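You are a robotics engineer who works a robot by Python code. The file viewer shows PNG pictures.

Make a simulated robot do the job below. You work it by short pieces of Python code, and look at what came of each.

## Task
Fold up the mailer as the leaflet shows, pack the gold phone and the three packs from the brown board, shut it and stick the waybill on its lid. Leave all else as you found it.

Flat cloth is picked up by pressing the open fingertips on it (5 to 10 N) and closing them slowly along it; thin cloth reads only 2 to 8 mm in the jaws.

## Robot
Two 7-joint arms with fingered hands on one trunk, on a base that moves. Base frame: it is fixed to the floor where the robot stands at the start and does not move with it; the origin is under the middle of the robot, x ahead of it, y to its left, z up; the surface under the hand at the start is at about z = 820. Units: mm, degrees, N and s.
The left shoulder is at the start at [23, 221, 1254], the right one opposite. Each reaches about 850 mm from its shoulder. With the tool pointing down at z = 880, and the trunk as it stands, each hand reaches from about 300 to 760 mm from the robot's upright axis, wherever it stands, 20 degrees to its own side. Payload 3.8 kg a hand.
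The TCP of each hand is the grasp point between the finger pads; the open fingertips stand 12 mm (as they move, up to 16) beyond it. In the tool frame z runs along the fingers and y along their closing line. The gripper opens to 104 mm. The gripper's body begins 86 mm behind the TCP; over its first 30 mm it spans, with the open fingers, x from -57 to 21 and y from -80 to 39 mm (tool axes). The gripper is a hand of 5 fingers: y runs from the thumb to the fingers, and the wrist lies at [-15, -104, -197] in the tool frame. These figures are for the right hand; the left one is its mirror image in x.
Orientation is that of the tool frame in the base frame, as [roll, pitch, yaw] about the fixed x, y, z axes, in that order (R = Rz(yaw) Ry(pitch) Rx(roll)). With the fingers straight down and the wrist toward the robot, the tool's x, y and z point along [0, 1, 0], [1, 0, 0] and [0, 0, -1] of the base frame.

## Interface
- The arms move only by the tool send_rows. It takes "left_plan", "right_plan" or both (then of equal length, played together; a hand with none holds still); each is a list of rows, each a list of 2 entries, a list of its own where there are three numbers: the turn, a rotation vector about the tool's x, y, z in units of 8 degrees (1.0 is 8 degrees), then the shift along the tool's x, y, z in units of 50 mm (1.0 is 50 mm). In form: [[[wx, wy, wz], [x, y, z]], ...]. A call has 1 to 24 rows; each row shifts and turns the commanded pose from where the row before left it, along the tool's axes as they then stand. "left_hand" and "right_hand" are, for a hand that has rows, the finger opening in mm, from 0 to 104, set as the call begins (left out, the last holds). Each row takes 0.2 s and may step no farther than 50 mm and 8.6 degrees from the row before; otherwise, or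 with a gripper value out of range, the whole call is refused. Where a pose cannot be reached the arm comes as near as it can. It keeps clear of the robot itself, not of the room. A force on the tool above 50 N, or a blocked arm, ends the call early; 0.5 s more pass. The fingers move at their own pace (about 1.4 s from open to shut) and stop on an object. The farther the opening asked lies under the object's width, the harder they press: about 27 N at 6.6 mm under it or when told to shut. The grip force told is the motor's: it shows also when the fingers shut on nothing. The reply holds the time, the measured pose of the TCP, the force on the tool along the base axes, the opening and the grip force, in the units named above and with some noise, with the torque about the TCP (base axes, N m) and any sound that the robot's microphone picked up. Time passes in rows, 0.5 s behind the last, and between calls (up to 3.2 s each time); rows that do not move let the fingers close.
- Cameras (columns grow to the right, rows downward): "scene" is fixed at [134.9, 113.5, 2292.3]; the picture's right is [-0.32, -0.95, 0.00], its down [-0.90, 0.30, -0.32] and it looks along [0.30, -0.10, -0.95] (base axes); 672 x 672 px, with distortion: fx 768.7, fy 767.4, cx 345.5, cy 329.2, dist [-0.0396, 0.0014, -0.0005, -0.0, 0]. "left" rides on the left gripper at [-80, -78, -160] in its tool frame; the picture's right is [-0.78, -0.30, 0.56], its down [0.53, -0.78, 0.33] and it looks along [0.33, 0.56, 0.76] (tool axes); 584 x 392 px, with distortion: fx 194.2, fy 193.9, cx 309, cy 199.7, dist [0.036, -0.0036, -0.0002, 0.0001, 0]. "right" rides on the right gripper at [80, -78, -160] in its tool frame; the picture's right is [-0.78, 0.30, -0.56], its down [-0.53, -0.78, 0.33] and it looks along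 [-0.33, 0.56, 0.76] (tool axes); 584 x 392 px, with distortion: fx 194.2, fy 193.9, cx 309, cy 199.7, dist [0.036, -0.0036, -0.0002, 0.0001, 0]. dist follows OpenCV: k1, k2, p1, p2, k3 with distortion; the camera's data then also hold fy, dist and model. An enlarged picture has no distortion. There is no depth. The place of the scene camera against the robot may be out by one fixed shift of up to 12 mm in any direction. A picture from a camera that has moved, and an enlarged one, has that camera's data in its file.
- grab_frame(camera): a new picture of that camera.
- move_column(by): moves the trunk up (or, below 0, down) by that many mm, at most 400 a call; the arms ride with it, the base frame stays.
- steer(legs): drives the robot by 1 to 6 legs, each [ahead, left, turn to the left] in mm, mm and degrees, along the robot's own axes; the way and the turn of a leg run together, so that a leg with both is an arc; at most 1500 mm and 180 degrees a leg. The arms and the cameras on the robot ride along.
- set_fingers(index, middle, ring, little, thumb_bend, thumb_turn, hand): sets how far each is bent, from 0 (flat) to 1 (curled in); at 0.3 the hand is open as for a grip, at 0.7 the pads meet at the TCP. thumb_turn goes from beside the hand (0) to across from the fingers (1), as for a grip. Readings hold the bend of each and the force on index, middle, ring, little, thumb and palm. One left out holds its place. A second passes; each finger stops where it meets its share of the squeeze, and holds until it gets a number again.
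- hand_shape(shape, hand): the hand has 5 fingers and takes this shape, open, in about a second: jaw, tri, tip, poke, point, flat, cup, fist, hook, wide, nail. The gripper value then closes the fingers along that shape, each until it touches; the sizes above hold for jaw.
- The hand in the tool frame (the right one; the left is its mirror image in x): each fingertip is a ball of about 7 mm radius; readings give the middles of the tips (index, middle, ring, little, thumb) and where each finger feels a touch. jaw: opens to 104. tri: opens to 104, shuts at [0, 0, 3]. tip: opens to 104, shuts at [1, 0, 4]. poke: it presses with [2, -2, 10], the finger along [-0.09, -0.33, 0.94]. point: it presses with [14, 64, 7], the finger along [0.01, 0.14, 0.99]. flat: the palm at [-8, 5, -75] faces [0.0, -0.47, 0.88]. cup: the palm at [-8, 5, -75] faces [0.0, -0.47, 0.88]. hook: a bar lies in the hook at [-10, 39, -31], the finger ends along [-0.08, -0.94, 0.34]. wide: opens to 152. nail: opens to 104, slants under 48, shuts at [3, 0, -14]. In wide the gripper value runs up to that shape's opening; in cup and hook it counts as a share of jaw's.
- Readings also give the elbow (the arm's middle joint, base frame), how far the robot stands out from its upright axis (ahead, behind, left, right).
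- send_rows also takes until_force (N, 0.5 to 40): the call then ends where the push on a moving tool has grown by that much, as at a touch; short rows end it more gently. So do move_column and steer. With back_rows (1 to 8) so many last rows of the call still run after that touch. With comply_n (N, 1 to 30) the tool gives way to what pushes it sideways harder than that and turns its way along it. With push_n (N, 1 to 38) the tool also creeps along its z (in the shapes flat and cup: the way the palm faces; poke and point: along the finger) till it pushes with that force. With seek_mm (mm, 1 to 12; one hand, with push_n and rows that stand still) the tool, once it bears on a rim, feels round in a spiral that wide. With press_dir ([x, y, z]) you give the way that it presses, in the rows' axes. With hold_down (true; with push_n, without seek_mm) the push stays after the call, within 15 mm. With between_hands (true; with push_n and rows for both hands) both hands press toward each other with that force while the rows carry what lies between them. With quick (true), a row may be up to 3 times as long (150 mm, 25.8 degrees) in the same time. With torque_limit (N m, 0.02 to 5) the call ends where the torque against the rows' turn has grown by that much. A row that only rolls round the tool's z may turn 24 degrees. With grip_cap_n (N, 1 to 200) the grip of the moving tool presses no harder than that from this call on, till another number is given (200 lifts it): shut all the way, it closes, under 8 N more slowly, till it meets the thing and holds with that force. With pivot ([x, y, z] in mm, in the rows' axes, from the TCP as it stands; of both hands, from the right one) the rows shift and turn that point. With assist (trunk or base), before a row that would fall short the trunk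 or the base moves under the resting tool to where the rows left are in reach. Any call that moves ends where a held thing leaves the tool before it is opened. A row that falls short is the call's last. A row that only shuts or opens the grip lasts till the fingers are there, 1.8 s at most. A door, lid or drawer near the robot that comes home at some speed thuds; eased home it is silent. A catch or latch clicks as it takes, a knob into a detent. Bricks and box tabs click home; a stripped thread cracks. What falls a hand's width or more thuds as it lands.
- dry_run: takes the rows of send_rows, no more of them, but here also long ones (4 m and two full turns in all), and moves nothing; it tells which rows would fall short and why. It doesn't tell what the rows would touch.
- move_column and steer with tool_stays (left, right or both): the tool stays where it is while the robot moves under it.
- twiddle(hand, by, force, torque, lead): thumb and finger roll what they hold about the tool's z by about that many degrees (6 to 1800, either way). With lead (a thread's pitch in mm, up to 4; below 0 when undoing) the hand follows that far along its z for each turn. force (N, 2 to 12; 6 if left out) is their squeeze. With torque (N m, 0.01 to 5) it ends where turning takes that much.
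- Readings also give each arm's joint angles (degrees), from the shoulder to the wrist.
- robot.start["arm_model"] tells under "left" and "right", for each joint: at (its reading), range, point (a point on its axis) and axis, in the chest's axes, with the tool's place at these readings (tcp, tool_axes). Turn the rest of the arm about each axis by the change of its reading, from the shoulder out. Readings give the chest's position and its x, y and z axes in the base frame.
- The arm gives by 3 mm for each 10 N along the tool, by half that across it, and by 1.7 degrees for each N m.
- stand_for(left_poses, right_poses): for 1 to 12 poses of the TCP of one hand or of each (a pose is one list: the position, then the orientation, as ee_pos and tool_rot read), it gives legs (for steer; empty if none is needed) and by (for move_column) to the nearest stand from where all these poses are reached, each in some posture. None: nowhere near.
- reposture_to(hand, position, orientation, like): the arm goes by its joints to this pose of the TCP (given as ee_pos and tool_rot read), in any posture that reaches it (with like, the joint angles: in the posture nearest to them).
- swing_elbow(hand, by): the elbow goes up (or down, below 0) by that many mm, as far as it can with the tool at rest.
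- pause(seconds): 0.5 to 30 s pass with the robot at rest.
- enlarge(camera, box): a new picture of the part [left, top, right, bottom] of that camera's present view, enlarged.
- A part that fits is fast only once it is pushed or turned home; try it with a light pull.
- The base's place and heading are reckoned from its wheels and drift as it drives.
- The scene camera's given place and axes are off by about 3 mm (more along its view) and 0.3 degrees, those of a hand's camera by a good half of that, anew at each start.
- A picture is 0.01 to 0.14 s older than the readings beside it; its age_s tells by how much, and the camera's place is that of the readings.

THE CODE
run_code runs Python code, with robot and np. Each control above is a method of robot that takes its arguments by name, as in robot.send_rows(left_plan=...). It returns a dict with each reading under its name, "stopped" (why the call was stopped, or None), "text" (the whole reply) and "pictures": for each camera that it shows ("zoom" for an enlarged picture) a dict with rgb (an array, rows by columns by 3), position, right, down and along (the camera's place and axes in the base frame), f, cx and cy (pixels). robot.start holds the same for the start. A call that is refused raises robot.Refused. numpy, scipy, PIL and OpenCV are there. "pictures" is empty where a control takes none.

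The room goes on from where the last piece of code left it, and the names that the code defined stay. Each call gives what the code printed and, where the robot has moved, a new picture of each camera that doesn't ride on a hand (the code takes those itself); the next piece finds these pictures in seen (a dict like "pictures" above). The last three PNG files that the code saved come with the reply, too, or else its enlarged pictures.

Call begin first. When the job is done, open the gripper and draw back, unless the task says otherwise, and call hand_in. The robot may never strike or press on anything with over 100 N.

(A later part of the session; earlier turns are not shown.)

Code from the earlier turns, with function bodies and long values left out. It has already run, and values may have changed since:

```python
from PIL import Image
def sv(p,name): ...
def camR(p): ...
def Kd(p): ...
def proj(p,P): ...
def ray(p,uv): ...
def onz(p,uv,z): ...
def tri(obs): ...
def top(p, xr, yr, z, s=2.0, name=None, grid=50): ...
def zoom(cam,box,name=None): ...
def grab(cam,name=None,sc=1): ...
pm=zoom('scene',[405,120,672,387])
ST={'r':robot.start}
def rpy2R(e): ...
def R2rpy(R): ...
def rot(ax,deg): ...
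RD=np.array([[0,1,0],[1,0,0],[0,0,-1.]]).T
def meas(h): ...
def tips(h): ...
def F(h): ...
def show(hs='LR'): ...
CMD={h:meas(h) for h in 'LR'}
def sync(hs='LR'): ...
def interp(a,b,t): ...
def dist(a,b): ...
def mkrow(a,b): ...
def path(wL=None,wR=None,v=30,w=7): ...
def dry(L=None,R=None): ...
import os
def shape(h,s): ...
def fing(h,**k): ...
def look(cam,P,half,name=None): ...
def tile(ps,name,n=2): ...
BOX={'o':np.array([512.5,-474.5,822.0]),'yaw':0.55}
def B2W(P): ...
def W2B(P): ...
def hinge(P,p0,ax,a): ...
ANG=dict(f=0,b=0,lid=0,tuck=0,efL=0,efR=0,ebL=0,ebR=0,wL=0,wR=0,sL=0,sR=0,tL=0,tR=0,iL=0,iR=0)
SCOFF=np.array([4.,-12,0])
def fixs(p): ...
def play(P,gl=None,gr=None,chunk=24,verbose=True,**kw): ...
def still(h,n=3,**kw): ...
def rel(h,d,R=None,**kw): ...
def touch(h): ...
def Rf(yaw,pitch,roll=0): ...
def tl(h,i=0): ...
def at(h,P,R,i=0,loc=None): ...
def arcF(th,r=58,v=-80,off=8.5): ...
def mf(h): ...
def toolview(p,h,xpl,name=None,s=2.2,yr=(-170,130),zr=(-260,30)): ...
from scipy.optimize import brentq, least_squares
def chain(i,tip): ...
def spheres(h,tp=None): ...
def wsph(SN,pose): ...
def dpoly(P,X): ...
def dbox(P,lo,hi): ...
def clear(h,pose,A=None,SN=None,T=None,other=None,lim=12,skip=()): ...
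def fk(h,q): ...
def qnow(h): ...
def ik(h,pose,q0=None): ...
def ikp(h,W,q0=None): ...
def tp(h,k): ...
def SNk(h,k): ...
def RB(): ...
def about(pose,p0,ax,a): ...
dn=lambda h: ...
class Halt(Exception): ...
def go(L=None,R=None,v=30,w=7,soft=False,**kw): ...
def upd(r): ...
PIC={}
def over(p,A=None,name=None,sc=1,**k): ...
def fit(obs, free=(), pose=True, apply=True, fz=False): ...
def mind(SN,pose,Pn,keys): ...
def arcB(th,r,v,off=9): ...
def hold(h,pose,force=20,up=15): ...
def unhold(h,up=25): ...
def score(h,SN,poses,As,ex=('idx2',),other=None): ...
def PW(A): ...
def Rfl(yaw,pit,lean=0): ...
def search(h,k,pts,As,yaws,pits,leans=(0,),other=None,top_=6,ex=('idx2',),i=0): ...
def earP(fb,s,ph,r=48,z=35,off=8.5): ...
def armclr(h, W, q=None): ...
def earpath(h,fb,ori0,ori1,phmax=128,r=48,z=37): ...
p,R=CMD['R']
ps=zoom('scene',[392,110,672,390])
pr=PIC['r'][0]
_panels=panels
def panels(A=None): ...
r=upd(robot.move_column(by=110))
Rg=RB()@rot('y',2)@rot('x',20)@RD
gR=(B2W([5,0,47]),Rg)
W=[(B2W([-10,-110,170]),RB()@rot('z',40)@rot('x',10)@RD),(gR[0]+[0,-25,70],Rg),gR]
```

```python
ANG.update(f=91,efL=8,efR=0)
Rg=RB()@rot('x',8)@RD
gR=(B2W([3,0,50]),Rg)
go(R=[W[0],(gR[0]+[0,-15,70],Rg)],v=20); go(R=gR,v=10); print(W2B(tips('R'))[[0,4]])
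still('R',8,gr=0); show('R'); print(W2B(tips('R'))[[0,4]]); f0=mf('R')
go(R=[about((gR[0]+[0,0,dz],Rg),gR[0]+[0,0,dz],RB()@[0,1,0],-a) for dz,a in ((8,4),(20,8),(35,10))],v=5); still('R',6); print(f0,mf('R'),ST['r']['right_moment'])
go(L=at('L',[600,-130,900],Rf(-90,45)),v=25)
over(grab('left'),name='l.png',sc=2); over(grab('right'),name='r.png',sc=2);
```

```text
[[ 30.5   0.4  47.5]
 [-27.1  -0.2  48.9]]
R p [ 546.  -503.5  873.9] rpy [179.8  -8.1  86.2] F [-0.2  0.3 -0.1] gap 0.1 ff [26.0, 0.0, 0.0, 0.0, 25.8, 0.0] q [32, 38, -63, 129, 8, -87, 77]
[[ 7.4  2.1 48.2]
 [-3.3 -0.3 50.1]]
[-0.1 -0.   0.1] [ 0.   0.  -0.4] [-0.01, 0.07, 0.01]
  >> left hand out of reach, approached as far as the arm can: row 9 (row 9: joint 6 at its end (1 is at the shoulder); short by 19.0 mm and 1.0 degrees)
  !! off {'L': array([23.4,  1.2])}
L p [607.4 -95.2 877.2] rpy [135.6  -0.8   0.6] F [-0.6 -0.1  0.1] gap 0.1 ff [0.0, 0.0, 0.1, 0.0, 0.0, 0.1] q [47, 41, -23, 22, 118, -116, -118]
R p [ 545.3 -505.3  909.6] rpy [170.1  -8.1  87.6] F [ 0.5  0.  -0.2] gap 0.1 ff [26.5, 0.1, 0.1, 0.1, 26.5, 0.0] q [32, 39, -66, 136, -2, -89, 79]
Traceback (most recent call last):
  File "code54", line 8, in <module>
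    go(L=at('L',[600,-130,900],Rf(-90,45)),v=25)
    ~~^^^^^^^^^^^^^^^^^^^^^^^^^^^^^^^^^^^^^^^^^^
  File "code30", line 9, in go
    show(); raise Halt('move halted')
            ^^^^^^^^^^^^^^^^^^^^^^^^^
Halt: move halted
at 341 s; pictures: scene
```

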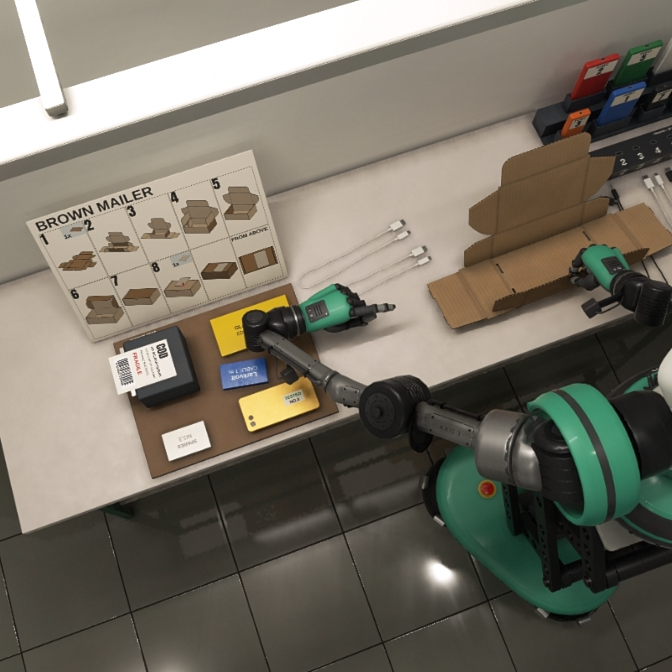

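```python
show()
over(grab('left'),name='l.png',sc=2,only=[]); over(grab('right'),name='r.png',sc=2,only=[]);
look('left',B2W([70,0,60]),200,'z.png');
```

```text
L p [607.4 -95.2 877.2] rpy [135.6  -0.8   0.6] F [-0.6 -0.1  0.1] gap 0.1 ff [0.0, 0.0, 0.1, 0.0, 0.0, 0.1] q [47, 41, -23, 22, 118, -116, -118]
R p [ 545.3 -505.3  909.6] rpy [170.1  -8.1  87.6] F [ 0.5  0.  -0.2] gap 0.1 ff [26.5, 0.1, 0.1, 0.1, 26.5, 0.0] q [32, 39, -66, 136, -2, -89, 79]
at 341 s; pictures: l.png, r.png, z.png
```

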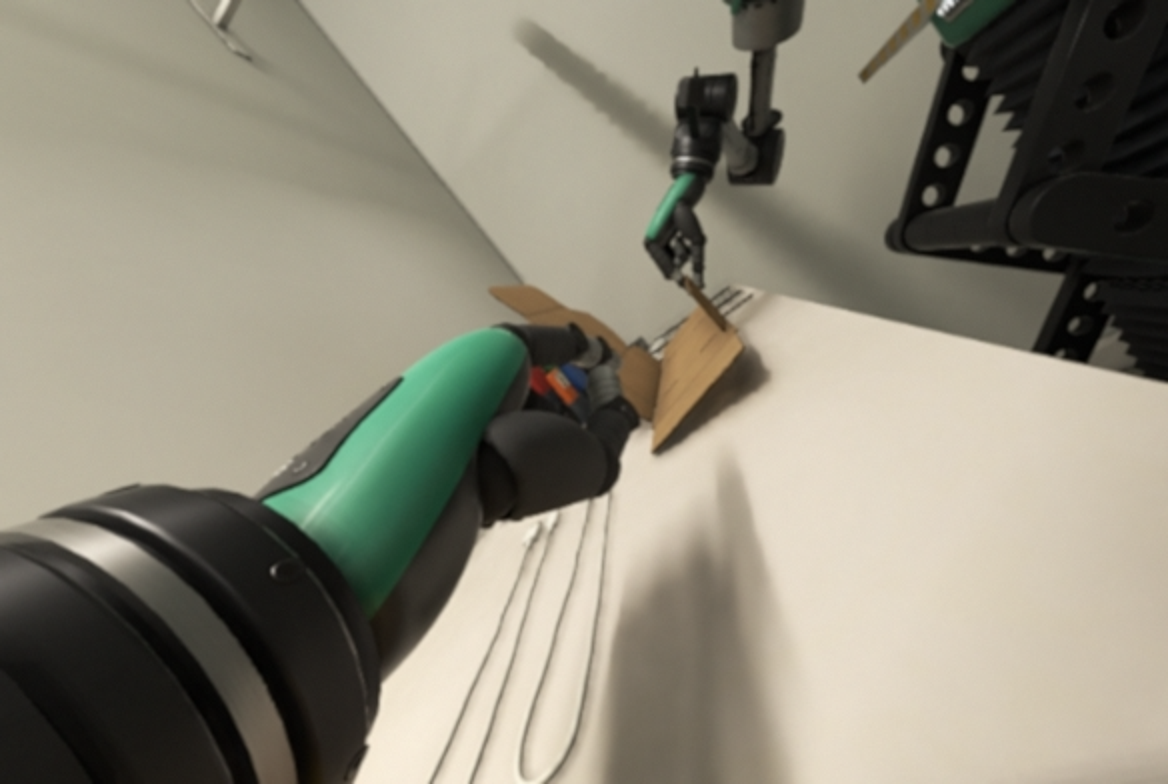

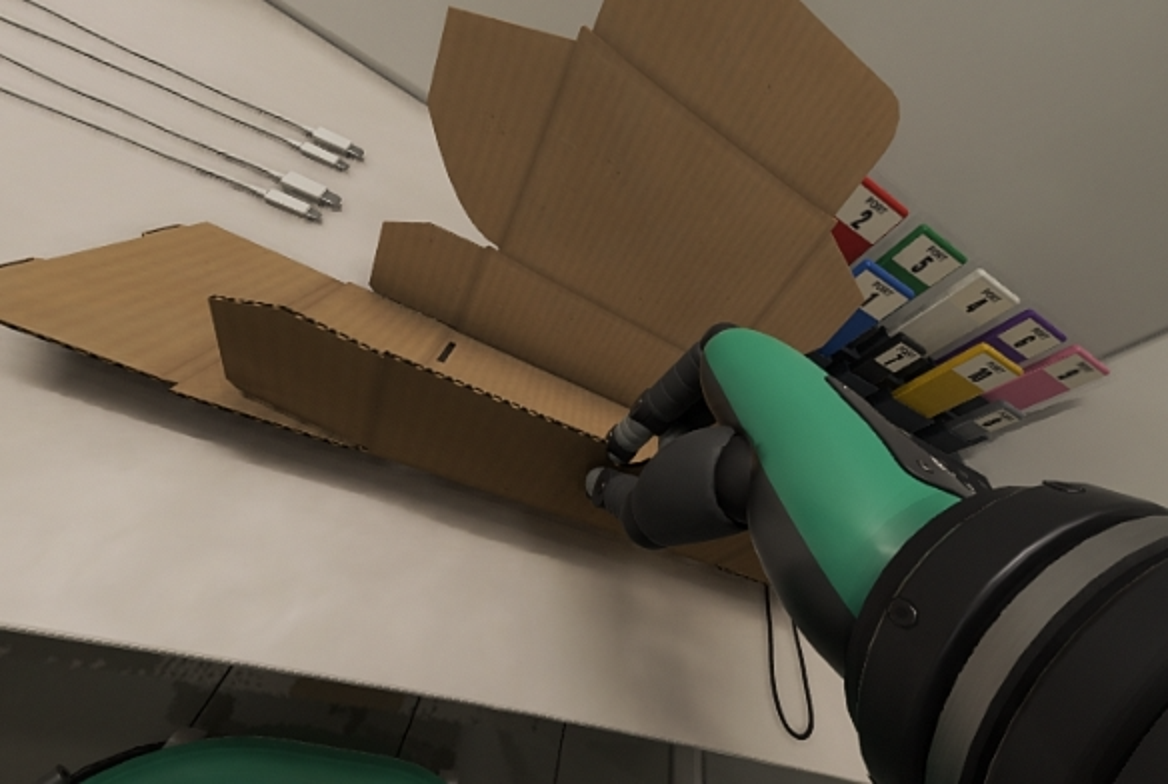

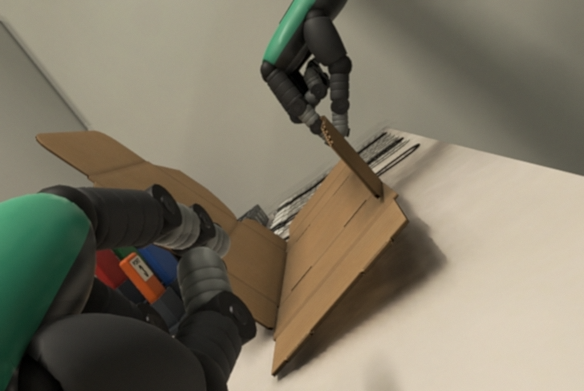

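```python
go(L=([590,-120,1000],Rf(-90,25)),v=20)
p,R=CMD['R']
go(R=[(p,rot('x',-5)@R),(p+[0,0,2],rot('x',-10)@R)],v=5,w=2); still('R',4); print(mf('R'),ST['r']['right_moment'])
over(grab('left'),name='l.png',sc=2,only=[]); over(grab('right'),name='r.png',sc=2,only=[]); over(zoom('scene',[392,110,672,390]),name='s.png',sc=1.5,only=[]);
```

```text
[-0.3  0.   0. ] [0.09, 0.05, 0.02]
at 346 s; pictures: scene, l.png, r.png, s.png
```

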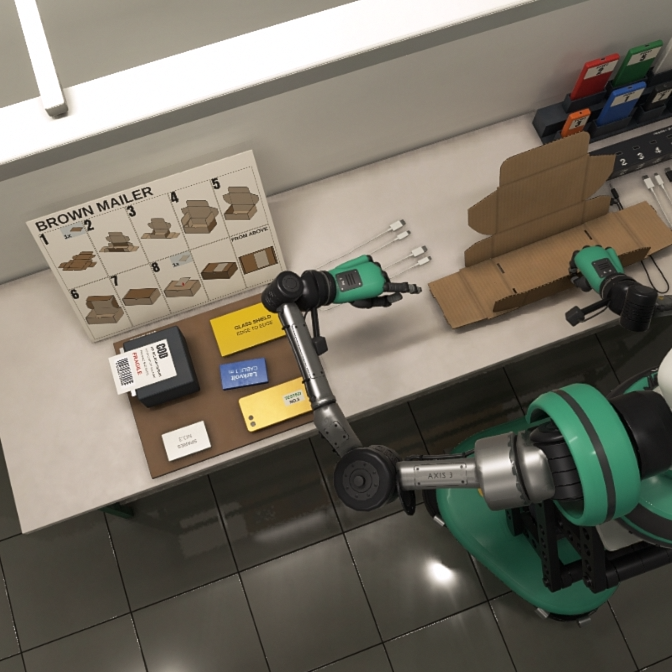

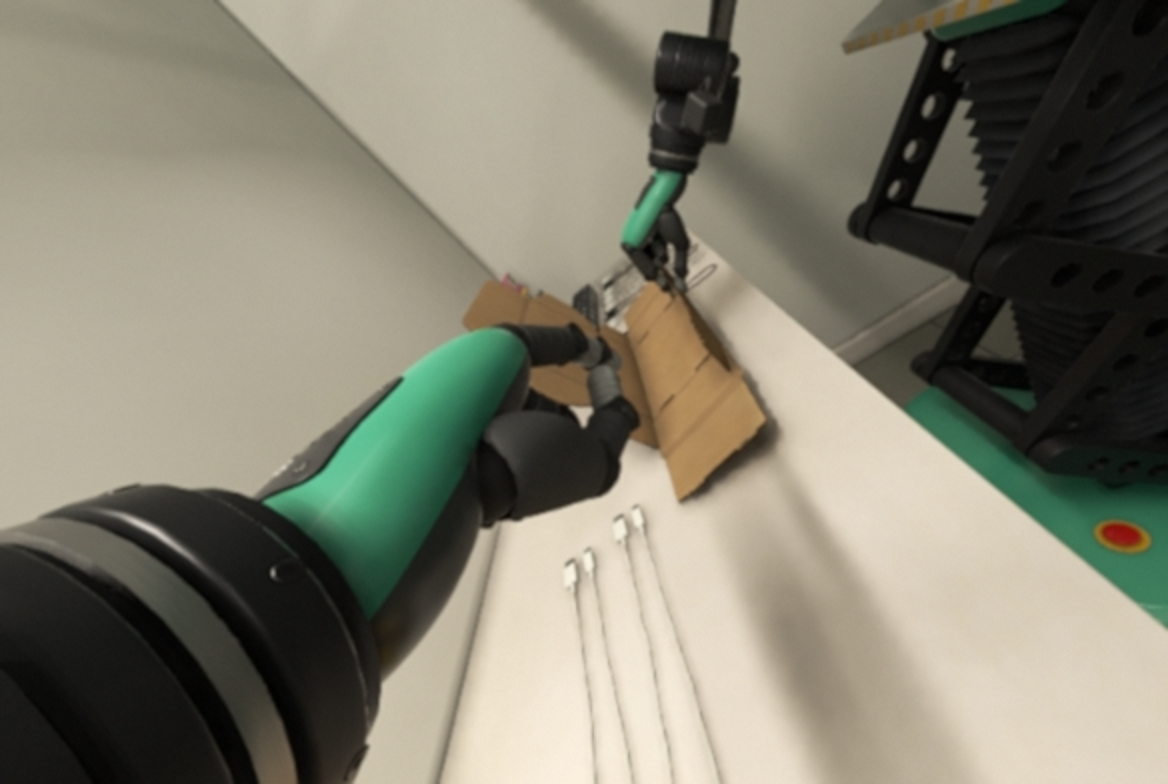

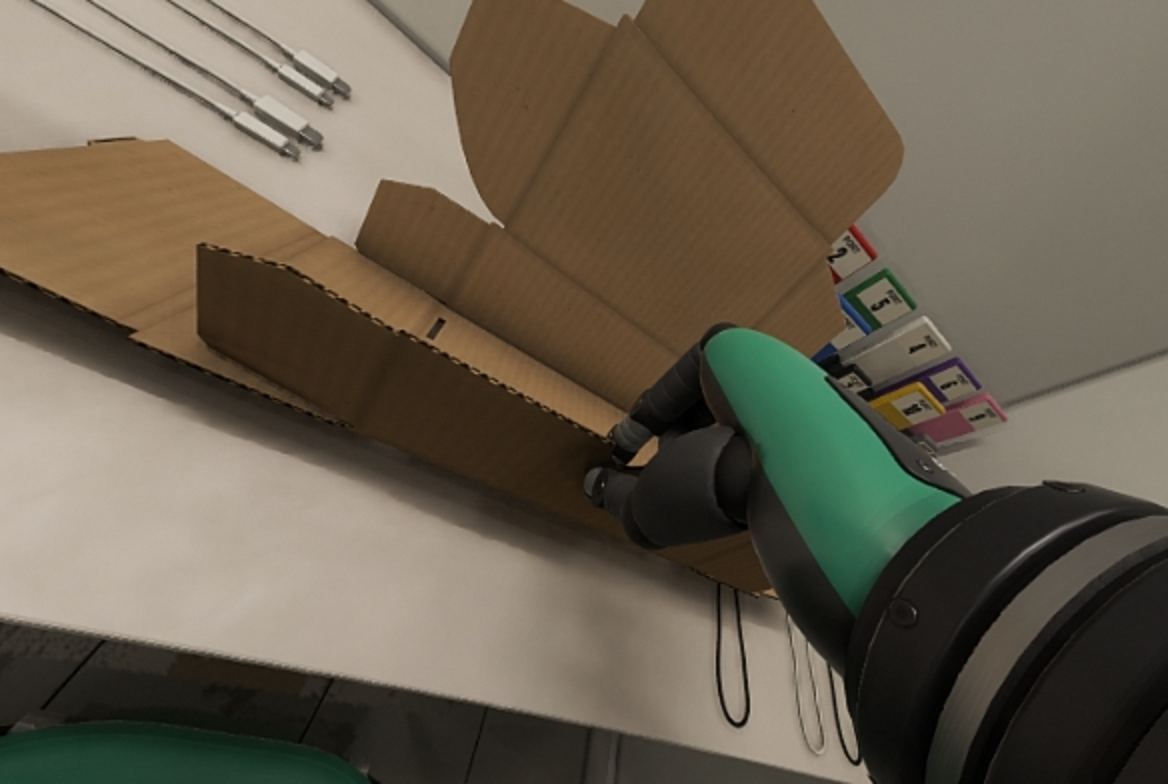

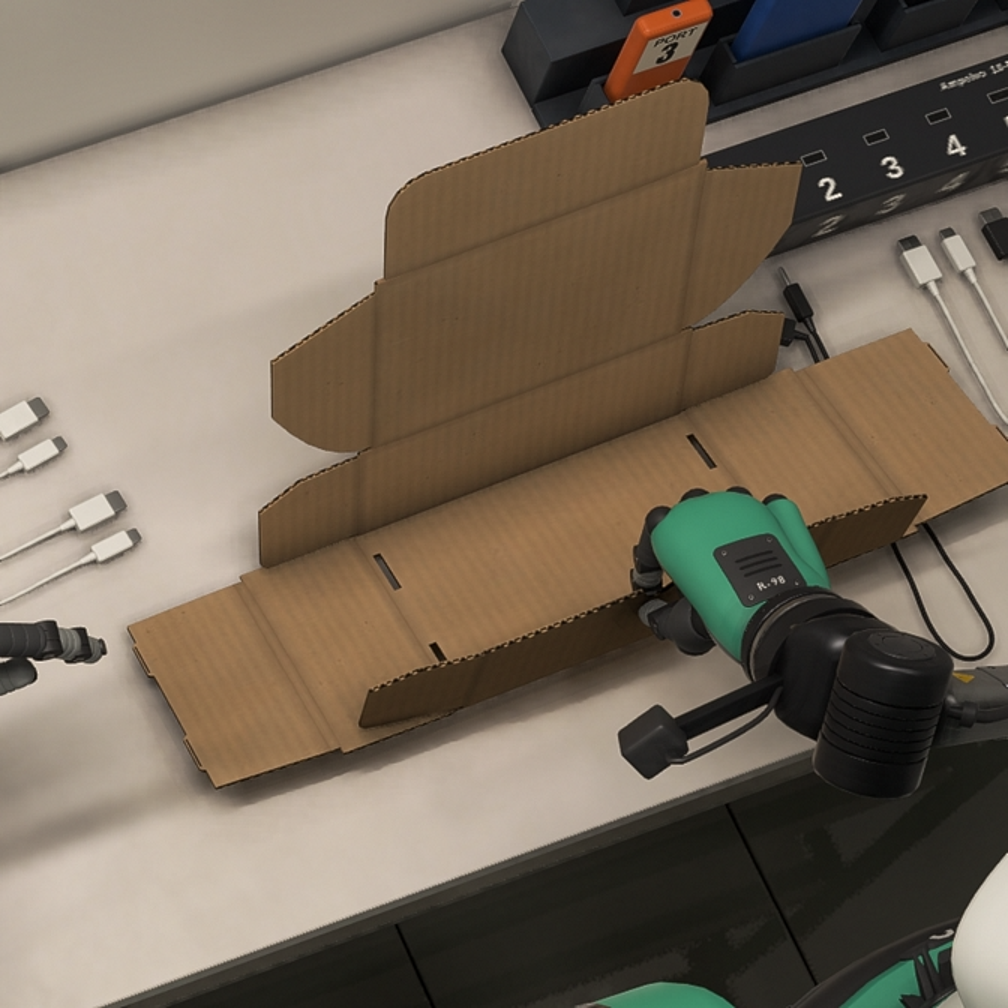

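```python
def cab(name):
    p=fixs(zoom('scene',[572,170,672,310])); return top(p,(440,780),(-780,-600),822,s=2.0,grid=20,name=name)
cab('c0.png')
r=upd(robot.steer(legs=[[-40,0,0]])); sync(); print(r['stopped'],r['robot x, y, heading'])
cab('c1.png')
r=upd(robot.steer(legs=[[-40,0,0]])); sync(); print(r['stopped'],r['robot x, y, heading'])
cab('c2.png')
tile([np.array(Image.open(f'c{i}.png')) for i in range(3)],'c.png',3)
for i in range(3): os.remove(f'c{i}.png')
show(); over(zoom('scene',[392,130,672,410]),name='s.png',sc=1.5,only=[]);
```

```text
None [134.3, -468.4, -0.2]
None [91.6, -469.4, 0.1]
L p [ 508.7 -120.2  997.5] rpy [155.   -0.2   0. ] F [ 0.2 -0.3 -1. ] gap 0.1 ff [0.1, 0.0, 0.1, 0.0, 0.0, 0.0] q [26, 65, -15, 81, 128, -94, -87]
R p [ 463.4 -504.1  911.1] rpy [169.4   2.1  87.9] F [ 0.1  0.2 -0.1] gap 0.1 ff [25.9, 0.1, 0.0, 0.1, 25.9, 0.0] q [36, 33, -70, 132, -5, -100, 73]
at 349 s; pictures: scene, c.png, s.png
```

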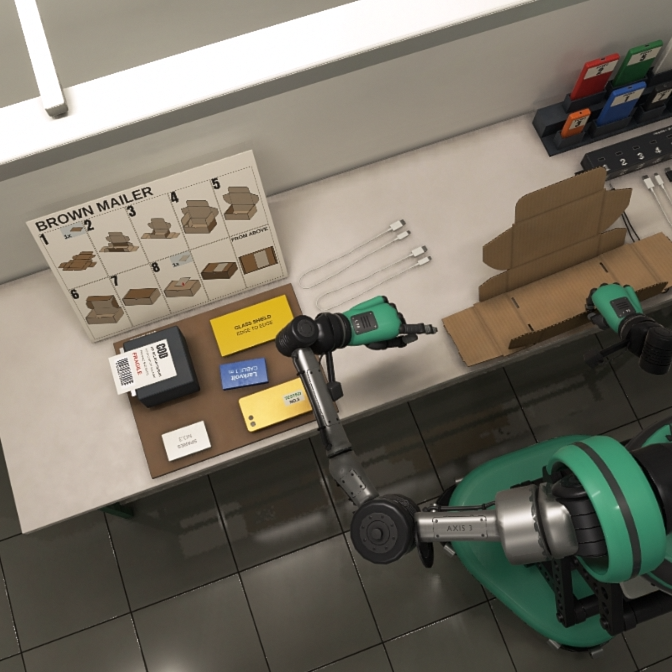

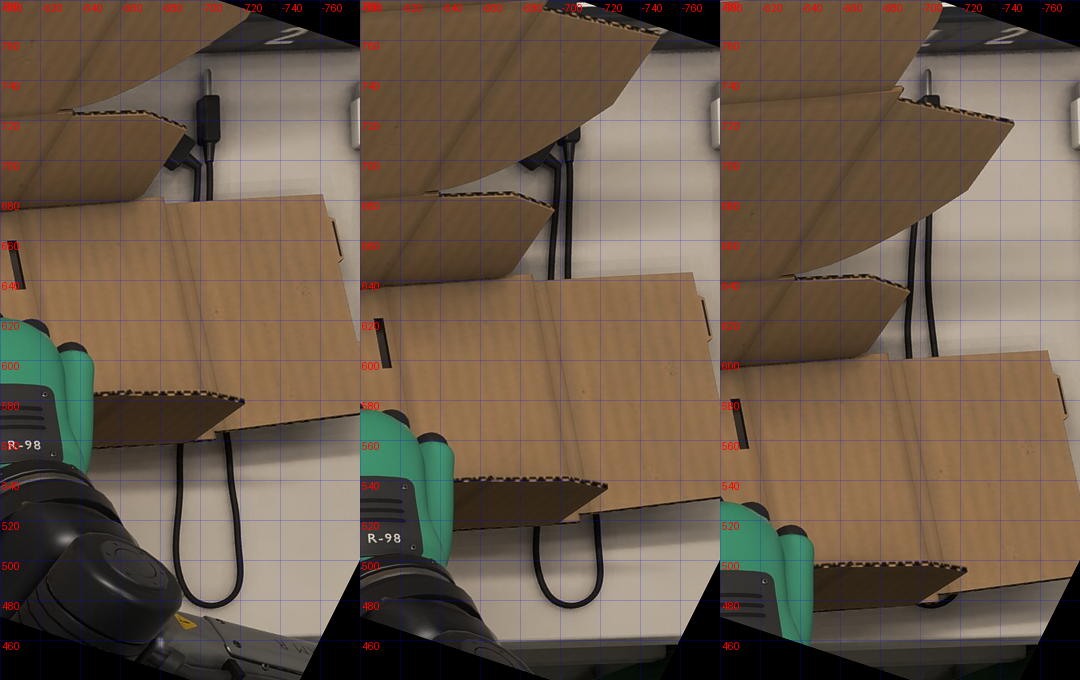

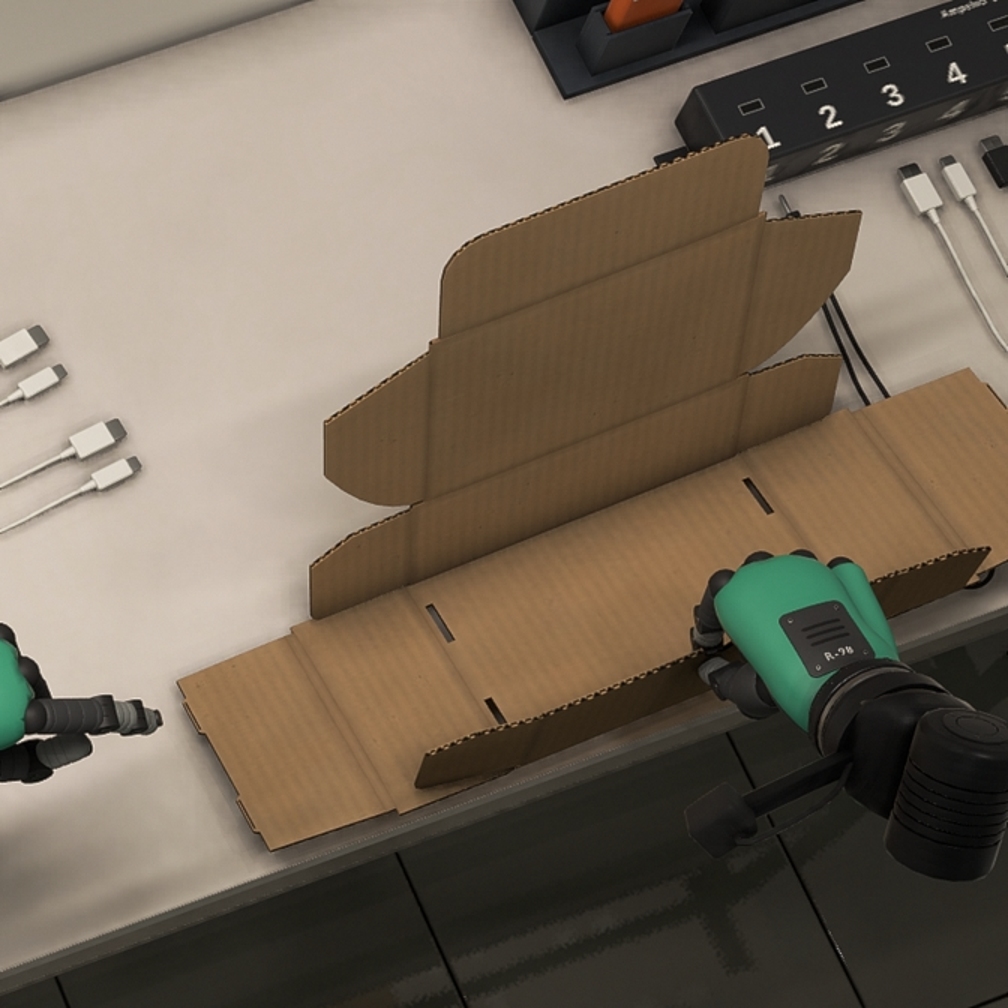

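```python
r=upd(robot.steer(legs=[[0,45,0]])); sync(); print(r['stopped'],r['robot x, y, heading'])
cab('c0.png')
r=upd(robot.steer(legs=[[0,45,0]])); sync(); print(r['stopped'],r['robot x, y, heading'])
cab('c1.png')
rel('R',[0,35,0],v=8)
cab('c2.png')
tile([np.array(Image.open(f'c{i}.png')) for i in range(3)],'c.png',3)
for i in range(3): os.remove(f'c{i}.png')
show(); over(zoom('scene',[372,150,652,430]),name='s.png',sc=1.5,only=[]);
```

```text
None [87.3, -422.8, -0.0]
None [87.2, -375.6, 0.1]
L p [507.4 -29.5 997.4] rpy [155.   -0.2   0. ] F [0.3 0.5 0.7] gap 0.1 ff [0.0, 0.0, 0.0, 0.0, 0.0, 0.0] q [26, 65, -15, 81, 128, -94, -87]
R p [ 464.  -378.4  910.4] rpy [169.4   2.2  87.8] F [-0.3  0.3 -0.8] gap 0.1 ff [25.2, 0.0, 0.0, 0.0, 25.0, 0.0] q [37, 25, -72, 128, -7, -103, 72]
at 353 s; pictures: scene, c.png, s.png
```

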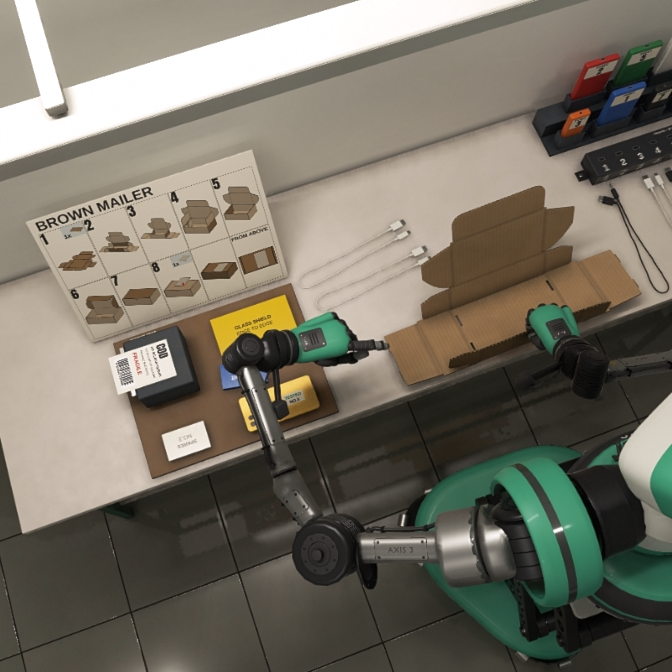

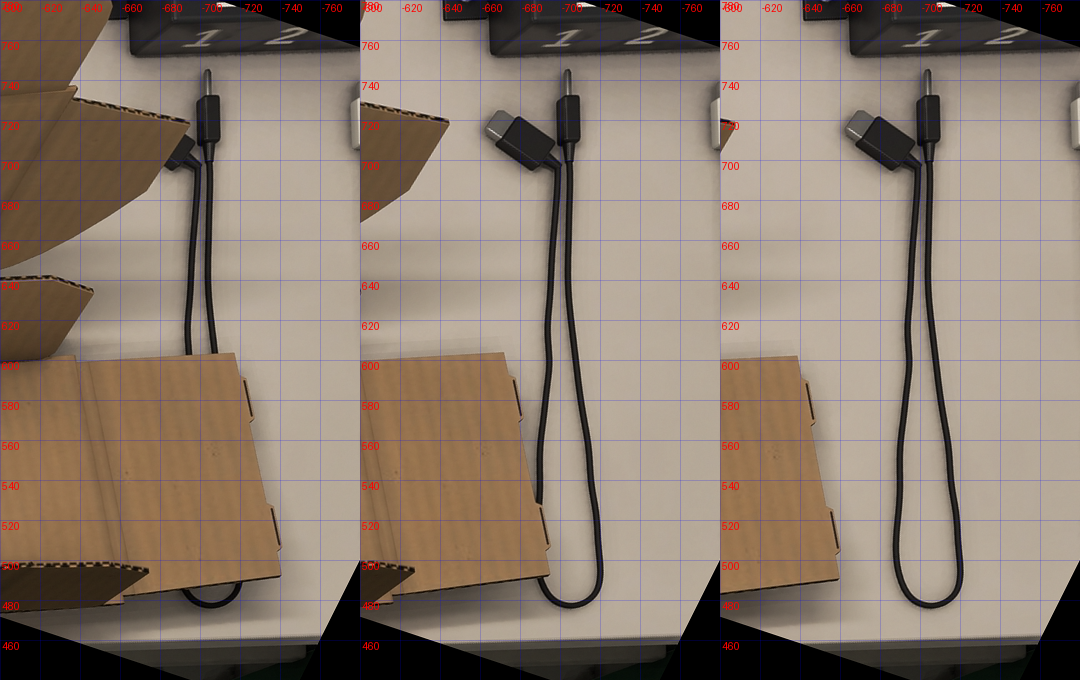

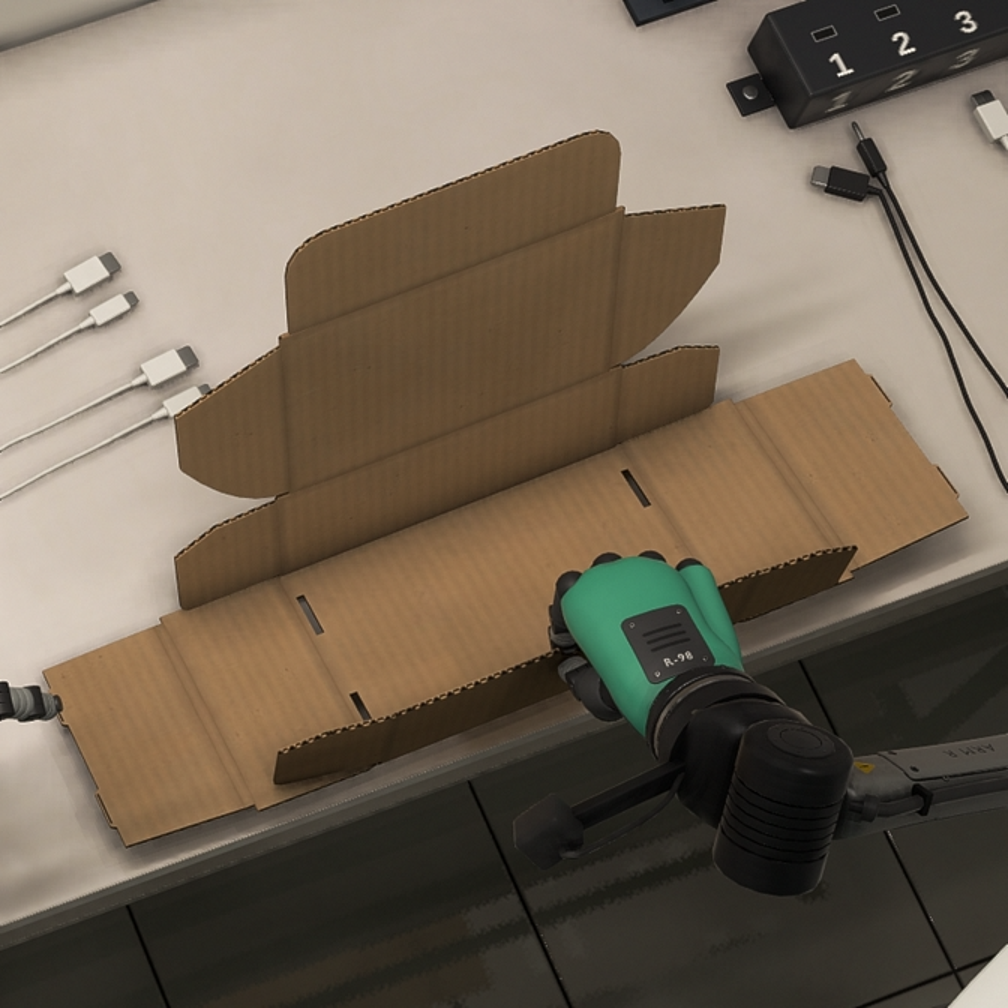

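```python
Rg2=rot('z',-3.65-2)@rot('x',2)@RD
go(R=[(np.array([440,-380,900.]),rot('y',-6)@Rg2),(np.array([430,-381,880.]),rot('y',-2)@Rg2)],v=6,w=2)
go(R=(np.array([430,-381,872.]),Rg2),v=2,until_force=2.0); show('R')
still('R',6,gr=40)
rel('R',[0,0,45],v=10); 
go(R=(np.array([420,-560,980.]),rot('z',45)@RD),v=25)
over(zoom('scene',[372,170,652,450]),name='s.png',sc=1.5,only=[]); over(grab('left'),name='l.png',sc=2,only=[]); over(grab('right'),name='r.png',sc=2,only=[]);
```

```text
>> stopped in row 4 (right hand): the force on the tool changed by as much as was asked; the commanded pose now lies on the row's line, as far along as the tool got
R p [ 431.6 -380.1  874.2] rpy [179.9  -2.1  84.1] F [ 0.7 -0.2  1.9] gap 0.1 ff [25.8, 0.1, 0.0, 0.0, 25.5, 0.0] q [31, 27, -69, 128, -1, -101, 77]
  >> right hand out of reach, approached as far as the arm can: row 3 (row 3: joint 4 at its end (1 is at the shoulder); short by 4.0 mm and 1.0 degrees)
  !! off {'R': array([122.6,  32.4])}
L p [507.4 -29.5 997.3] rpy [155.   -0.2   0. ] F [-0.2  0.1 -1.1] gap 0.1 ff [0.0, 0.0, 0.1, 0.0, 0.0, 0.0] q [26, 65, -15, 81, 128, -94, -87]
R p [ 425.9 -444.6  938.9] rpy [179.5  -0.8 102.6] F [-1.3 -0.5  1.1] gap 40.9 ff [0.0, 0.0, 0.0, 0.0, 0.1, 0.0] q [32, 46, -56, 144, 20, -92, 59]
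Traceback (most recent call last):
  File "code59", line 7, in <module>
    go(R=(np.array([420,-560,980.]),rot('z',45)@RD),v=25)
    ~~^^^^^^^^^^^^^^^^^^^^^^^^^^^^^^^^^^^^^^^^^^^^^^^^^^^
  File "code30", line 9, in go
    show(); raise Halt('move halted')
            ^^^^^^^^^^^^^^^^^^^^^^^^^
Halt: move halted
at 362 s; pictures: scene
```

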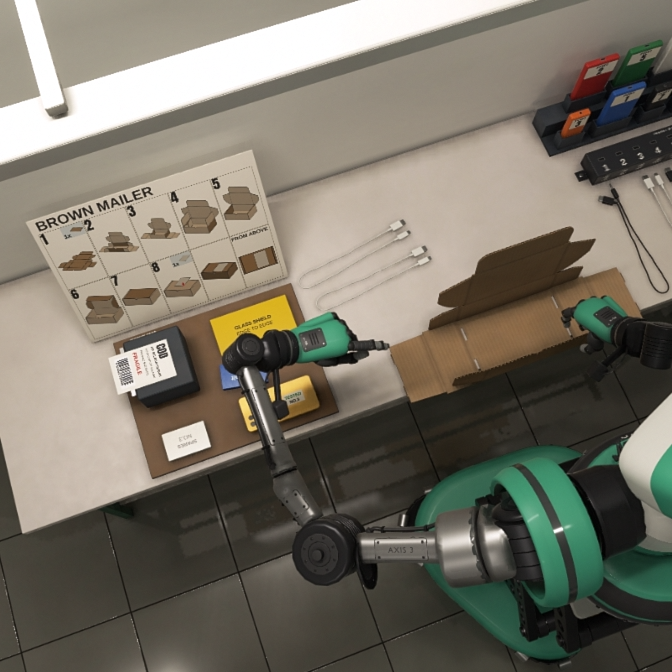

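```python
go(R=[(np.array([470,-470,950.]),rot('z',40)@RD),(np.array([470,-600,950.]),Rf(80,10))],v=20)
go(L=(np.array([490,-130,940.]),Rf(-85,15)),v=20)
over(zoom('scene',[372,170,652,450]),name='s.png',sc=1.5,only=[]); over(grab('left'),name='l.png',sc=2,only=[]); over(grab('right'),name='r.png',sc=2,only=[]);
```

```text
at 367 s; pictures: scene, s.png, l.png, r.png
```

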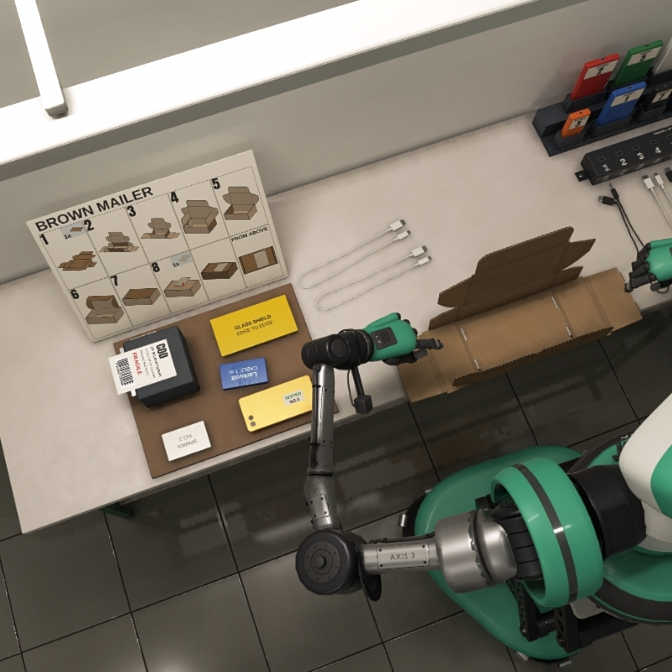

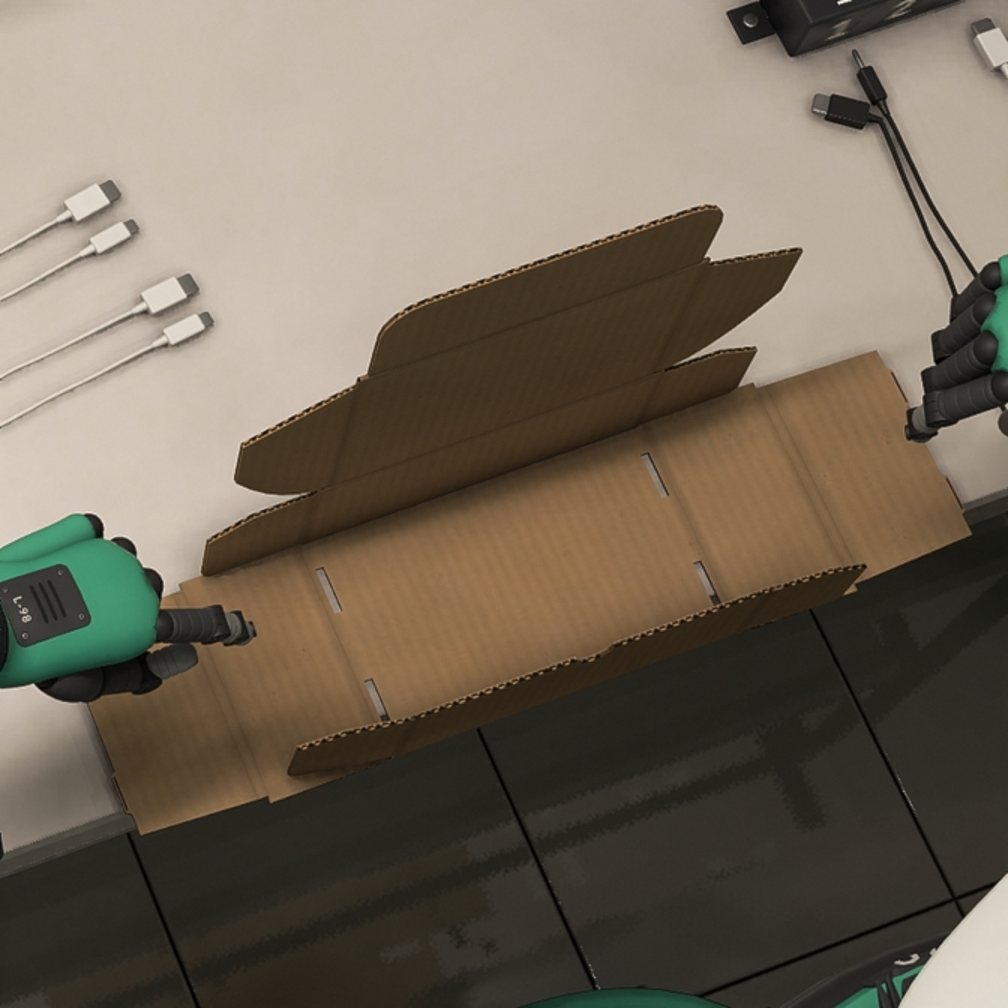

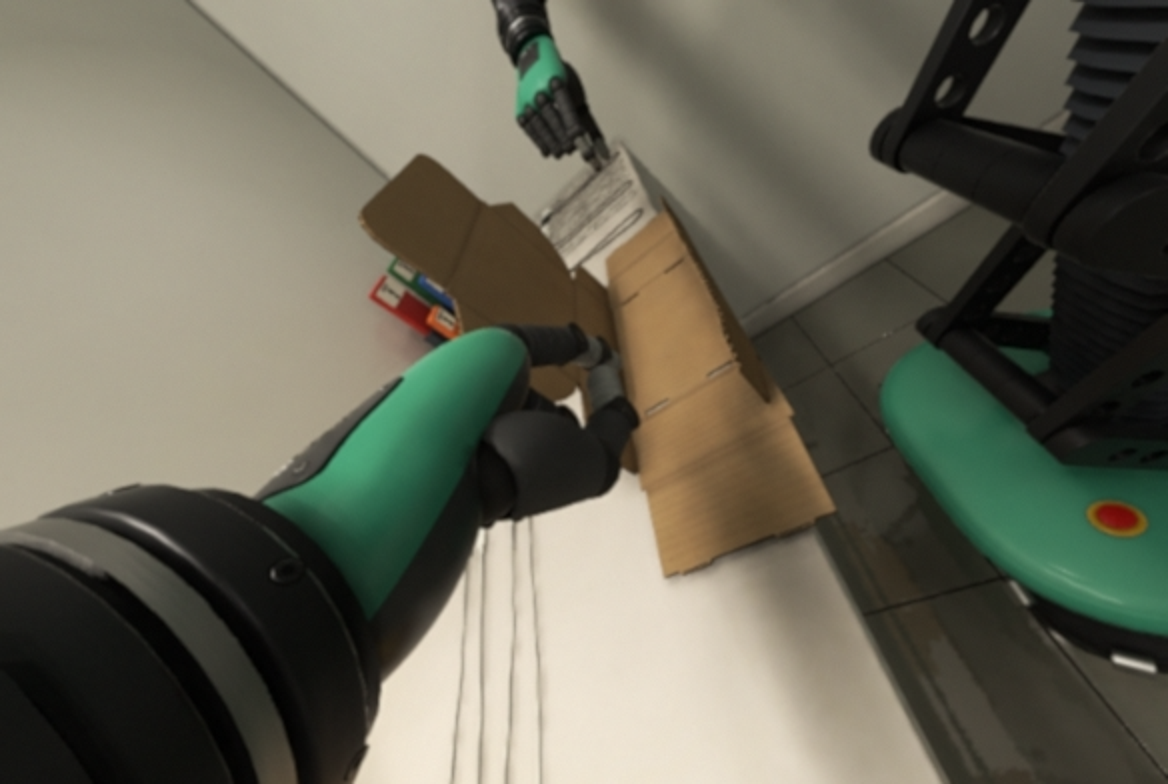

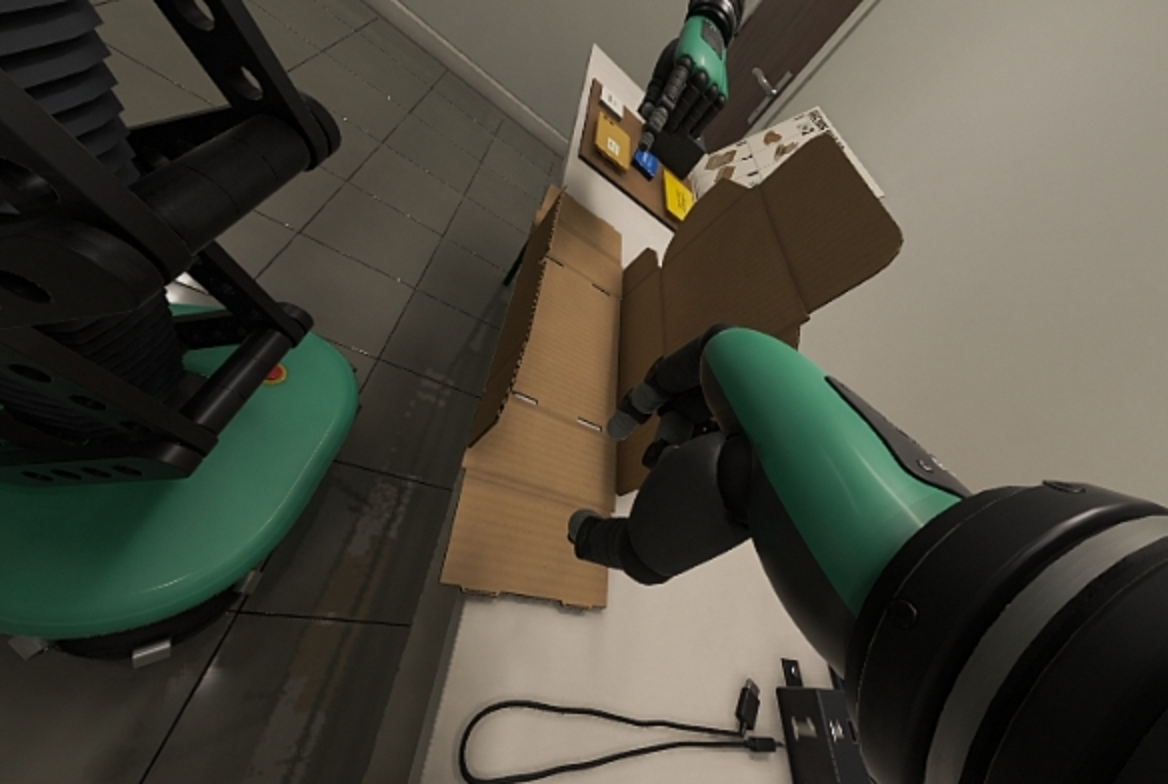

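```python
FITLOG=[]
def fit(obs,free=(),pose=True,sc_=False,fz=False):
    global SCOFF
    o0=BOX['o'].copy(); y0=BOX['yaw']; s0=SCOFF.copy(); A0=dict(ANG)
    def setx(x):
        global SCOFF
        if pose: BOX['o']=o0+[x[0],x[1],x[3] if fz else 0]; BOX['yaw']=y0+x[2]
        if sc_: SCOFF=s0+[x[4],x[5],0]
        return {k:A0[k]+x[6+i] for i,k in enumerate(free)}
    def f(x):
        Pn=panels(setx(x)); res=[]
        for nm,l in obs.items():
            p,sc=PIC[nm]; p=fixs(p)
            for pn,i,u,v in l:
                X=B2W(Pn[pn][i]); d=ray(p,[[(u+.5)/sc-.5,(v+.5)/sc-.5]])[0]
                res+=list(np.cross(X-p['position'],d))
        return np.r_[res,1e-2*x]
    s=least_squares(f,np.zeros(6+len(free)),loss='soft_l1',f_scale=1.5); A=setx(s.x)
    e=np.linalg.norm(f(s.x)[:-len(s.x)].reshape(-1,3),axis=1)
    print('o',BOX['o'],'yaw %.2f'%BOX['yaw'],'SCOFF',SCOFF,{k:round(float(v),1) for k,v in A.items()},'res',e)
    ANG.update(A)
BOX['o']=np.array([428,-381,822.5]); BOX['yaw']=2; ANG.update(b=90,lid=-3)
fit({'s':[('iL',1,141,835),('sL',1,270,803),('sL',2,179,583),('sR',2,751,384),('iR',10,876,351),('iR',1,971,532),('sR',1,858,591),('wL',4,241,443),('wR',4,801,250),('lid',1,358,379),('lid',2,708,259),('efL',3,297,747),('efR',3,865,566),('k2L',2,316,569),('k2R',2,648,454),('kn',0,572,660),('kn',1,609,648),('ebL',3,206,543),('ebR',3,755,348),('b',1,315,491),('b',2,666,369)],
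     'r':[('iR',1,441,583),('iR',10,605,607),('iL',1,550,185),('wL',4,722,179),('lid',1,755,184),('lid',2,809,321),('sR',1,463,466),('efR',3,468,447)],
     'l':[('iL',1,835,511),('iL',10,665,577),('sL',1,794,414),('wR',4,512,203),('iR',10,606,260)]},free=('b','lid','f','efL','efR','ebL','ebR'),sc_=True)
over(PIC['s'][0],name='s.png',sc=1.5); over(PIC['r'][0],name='r.png',sc=2);
print(onz(PIC['r'][0],[[466/2,598/2],[425/2,780/2],[562/2,185/2]],820))
```

```text
o [ 425.2 -382.8  822.5] yaw 1.80 SCOFF [  3. -13.   0.] {'b': 85.6, 'lid': 0.2, 'f': 91.6, 'efL': 10.2, 'efR': -3.7, 'ebL': 0.3, 'ebR': -0.8} res [ 1.3  0.5  0.3  1.7  1.3  2.   1.   0.8  0.3  0.8  0.4  0.4  2.3  0.8
  1.8  3.2  1.9  0.7  0.6  0.4  1.2  1.   1.2  1.9  2.7  2.5  0.8  0.8
 22.6  1.5  1.4  0.3  3.3  5.2]
[[ 457.9 -641.5  820. ]
 [ 462.5 -720.5  820. ]
 [ 437.8 -100.   820. ]]
at 367 s; pictures: s.png, r.png
```

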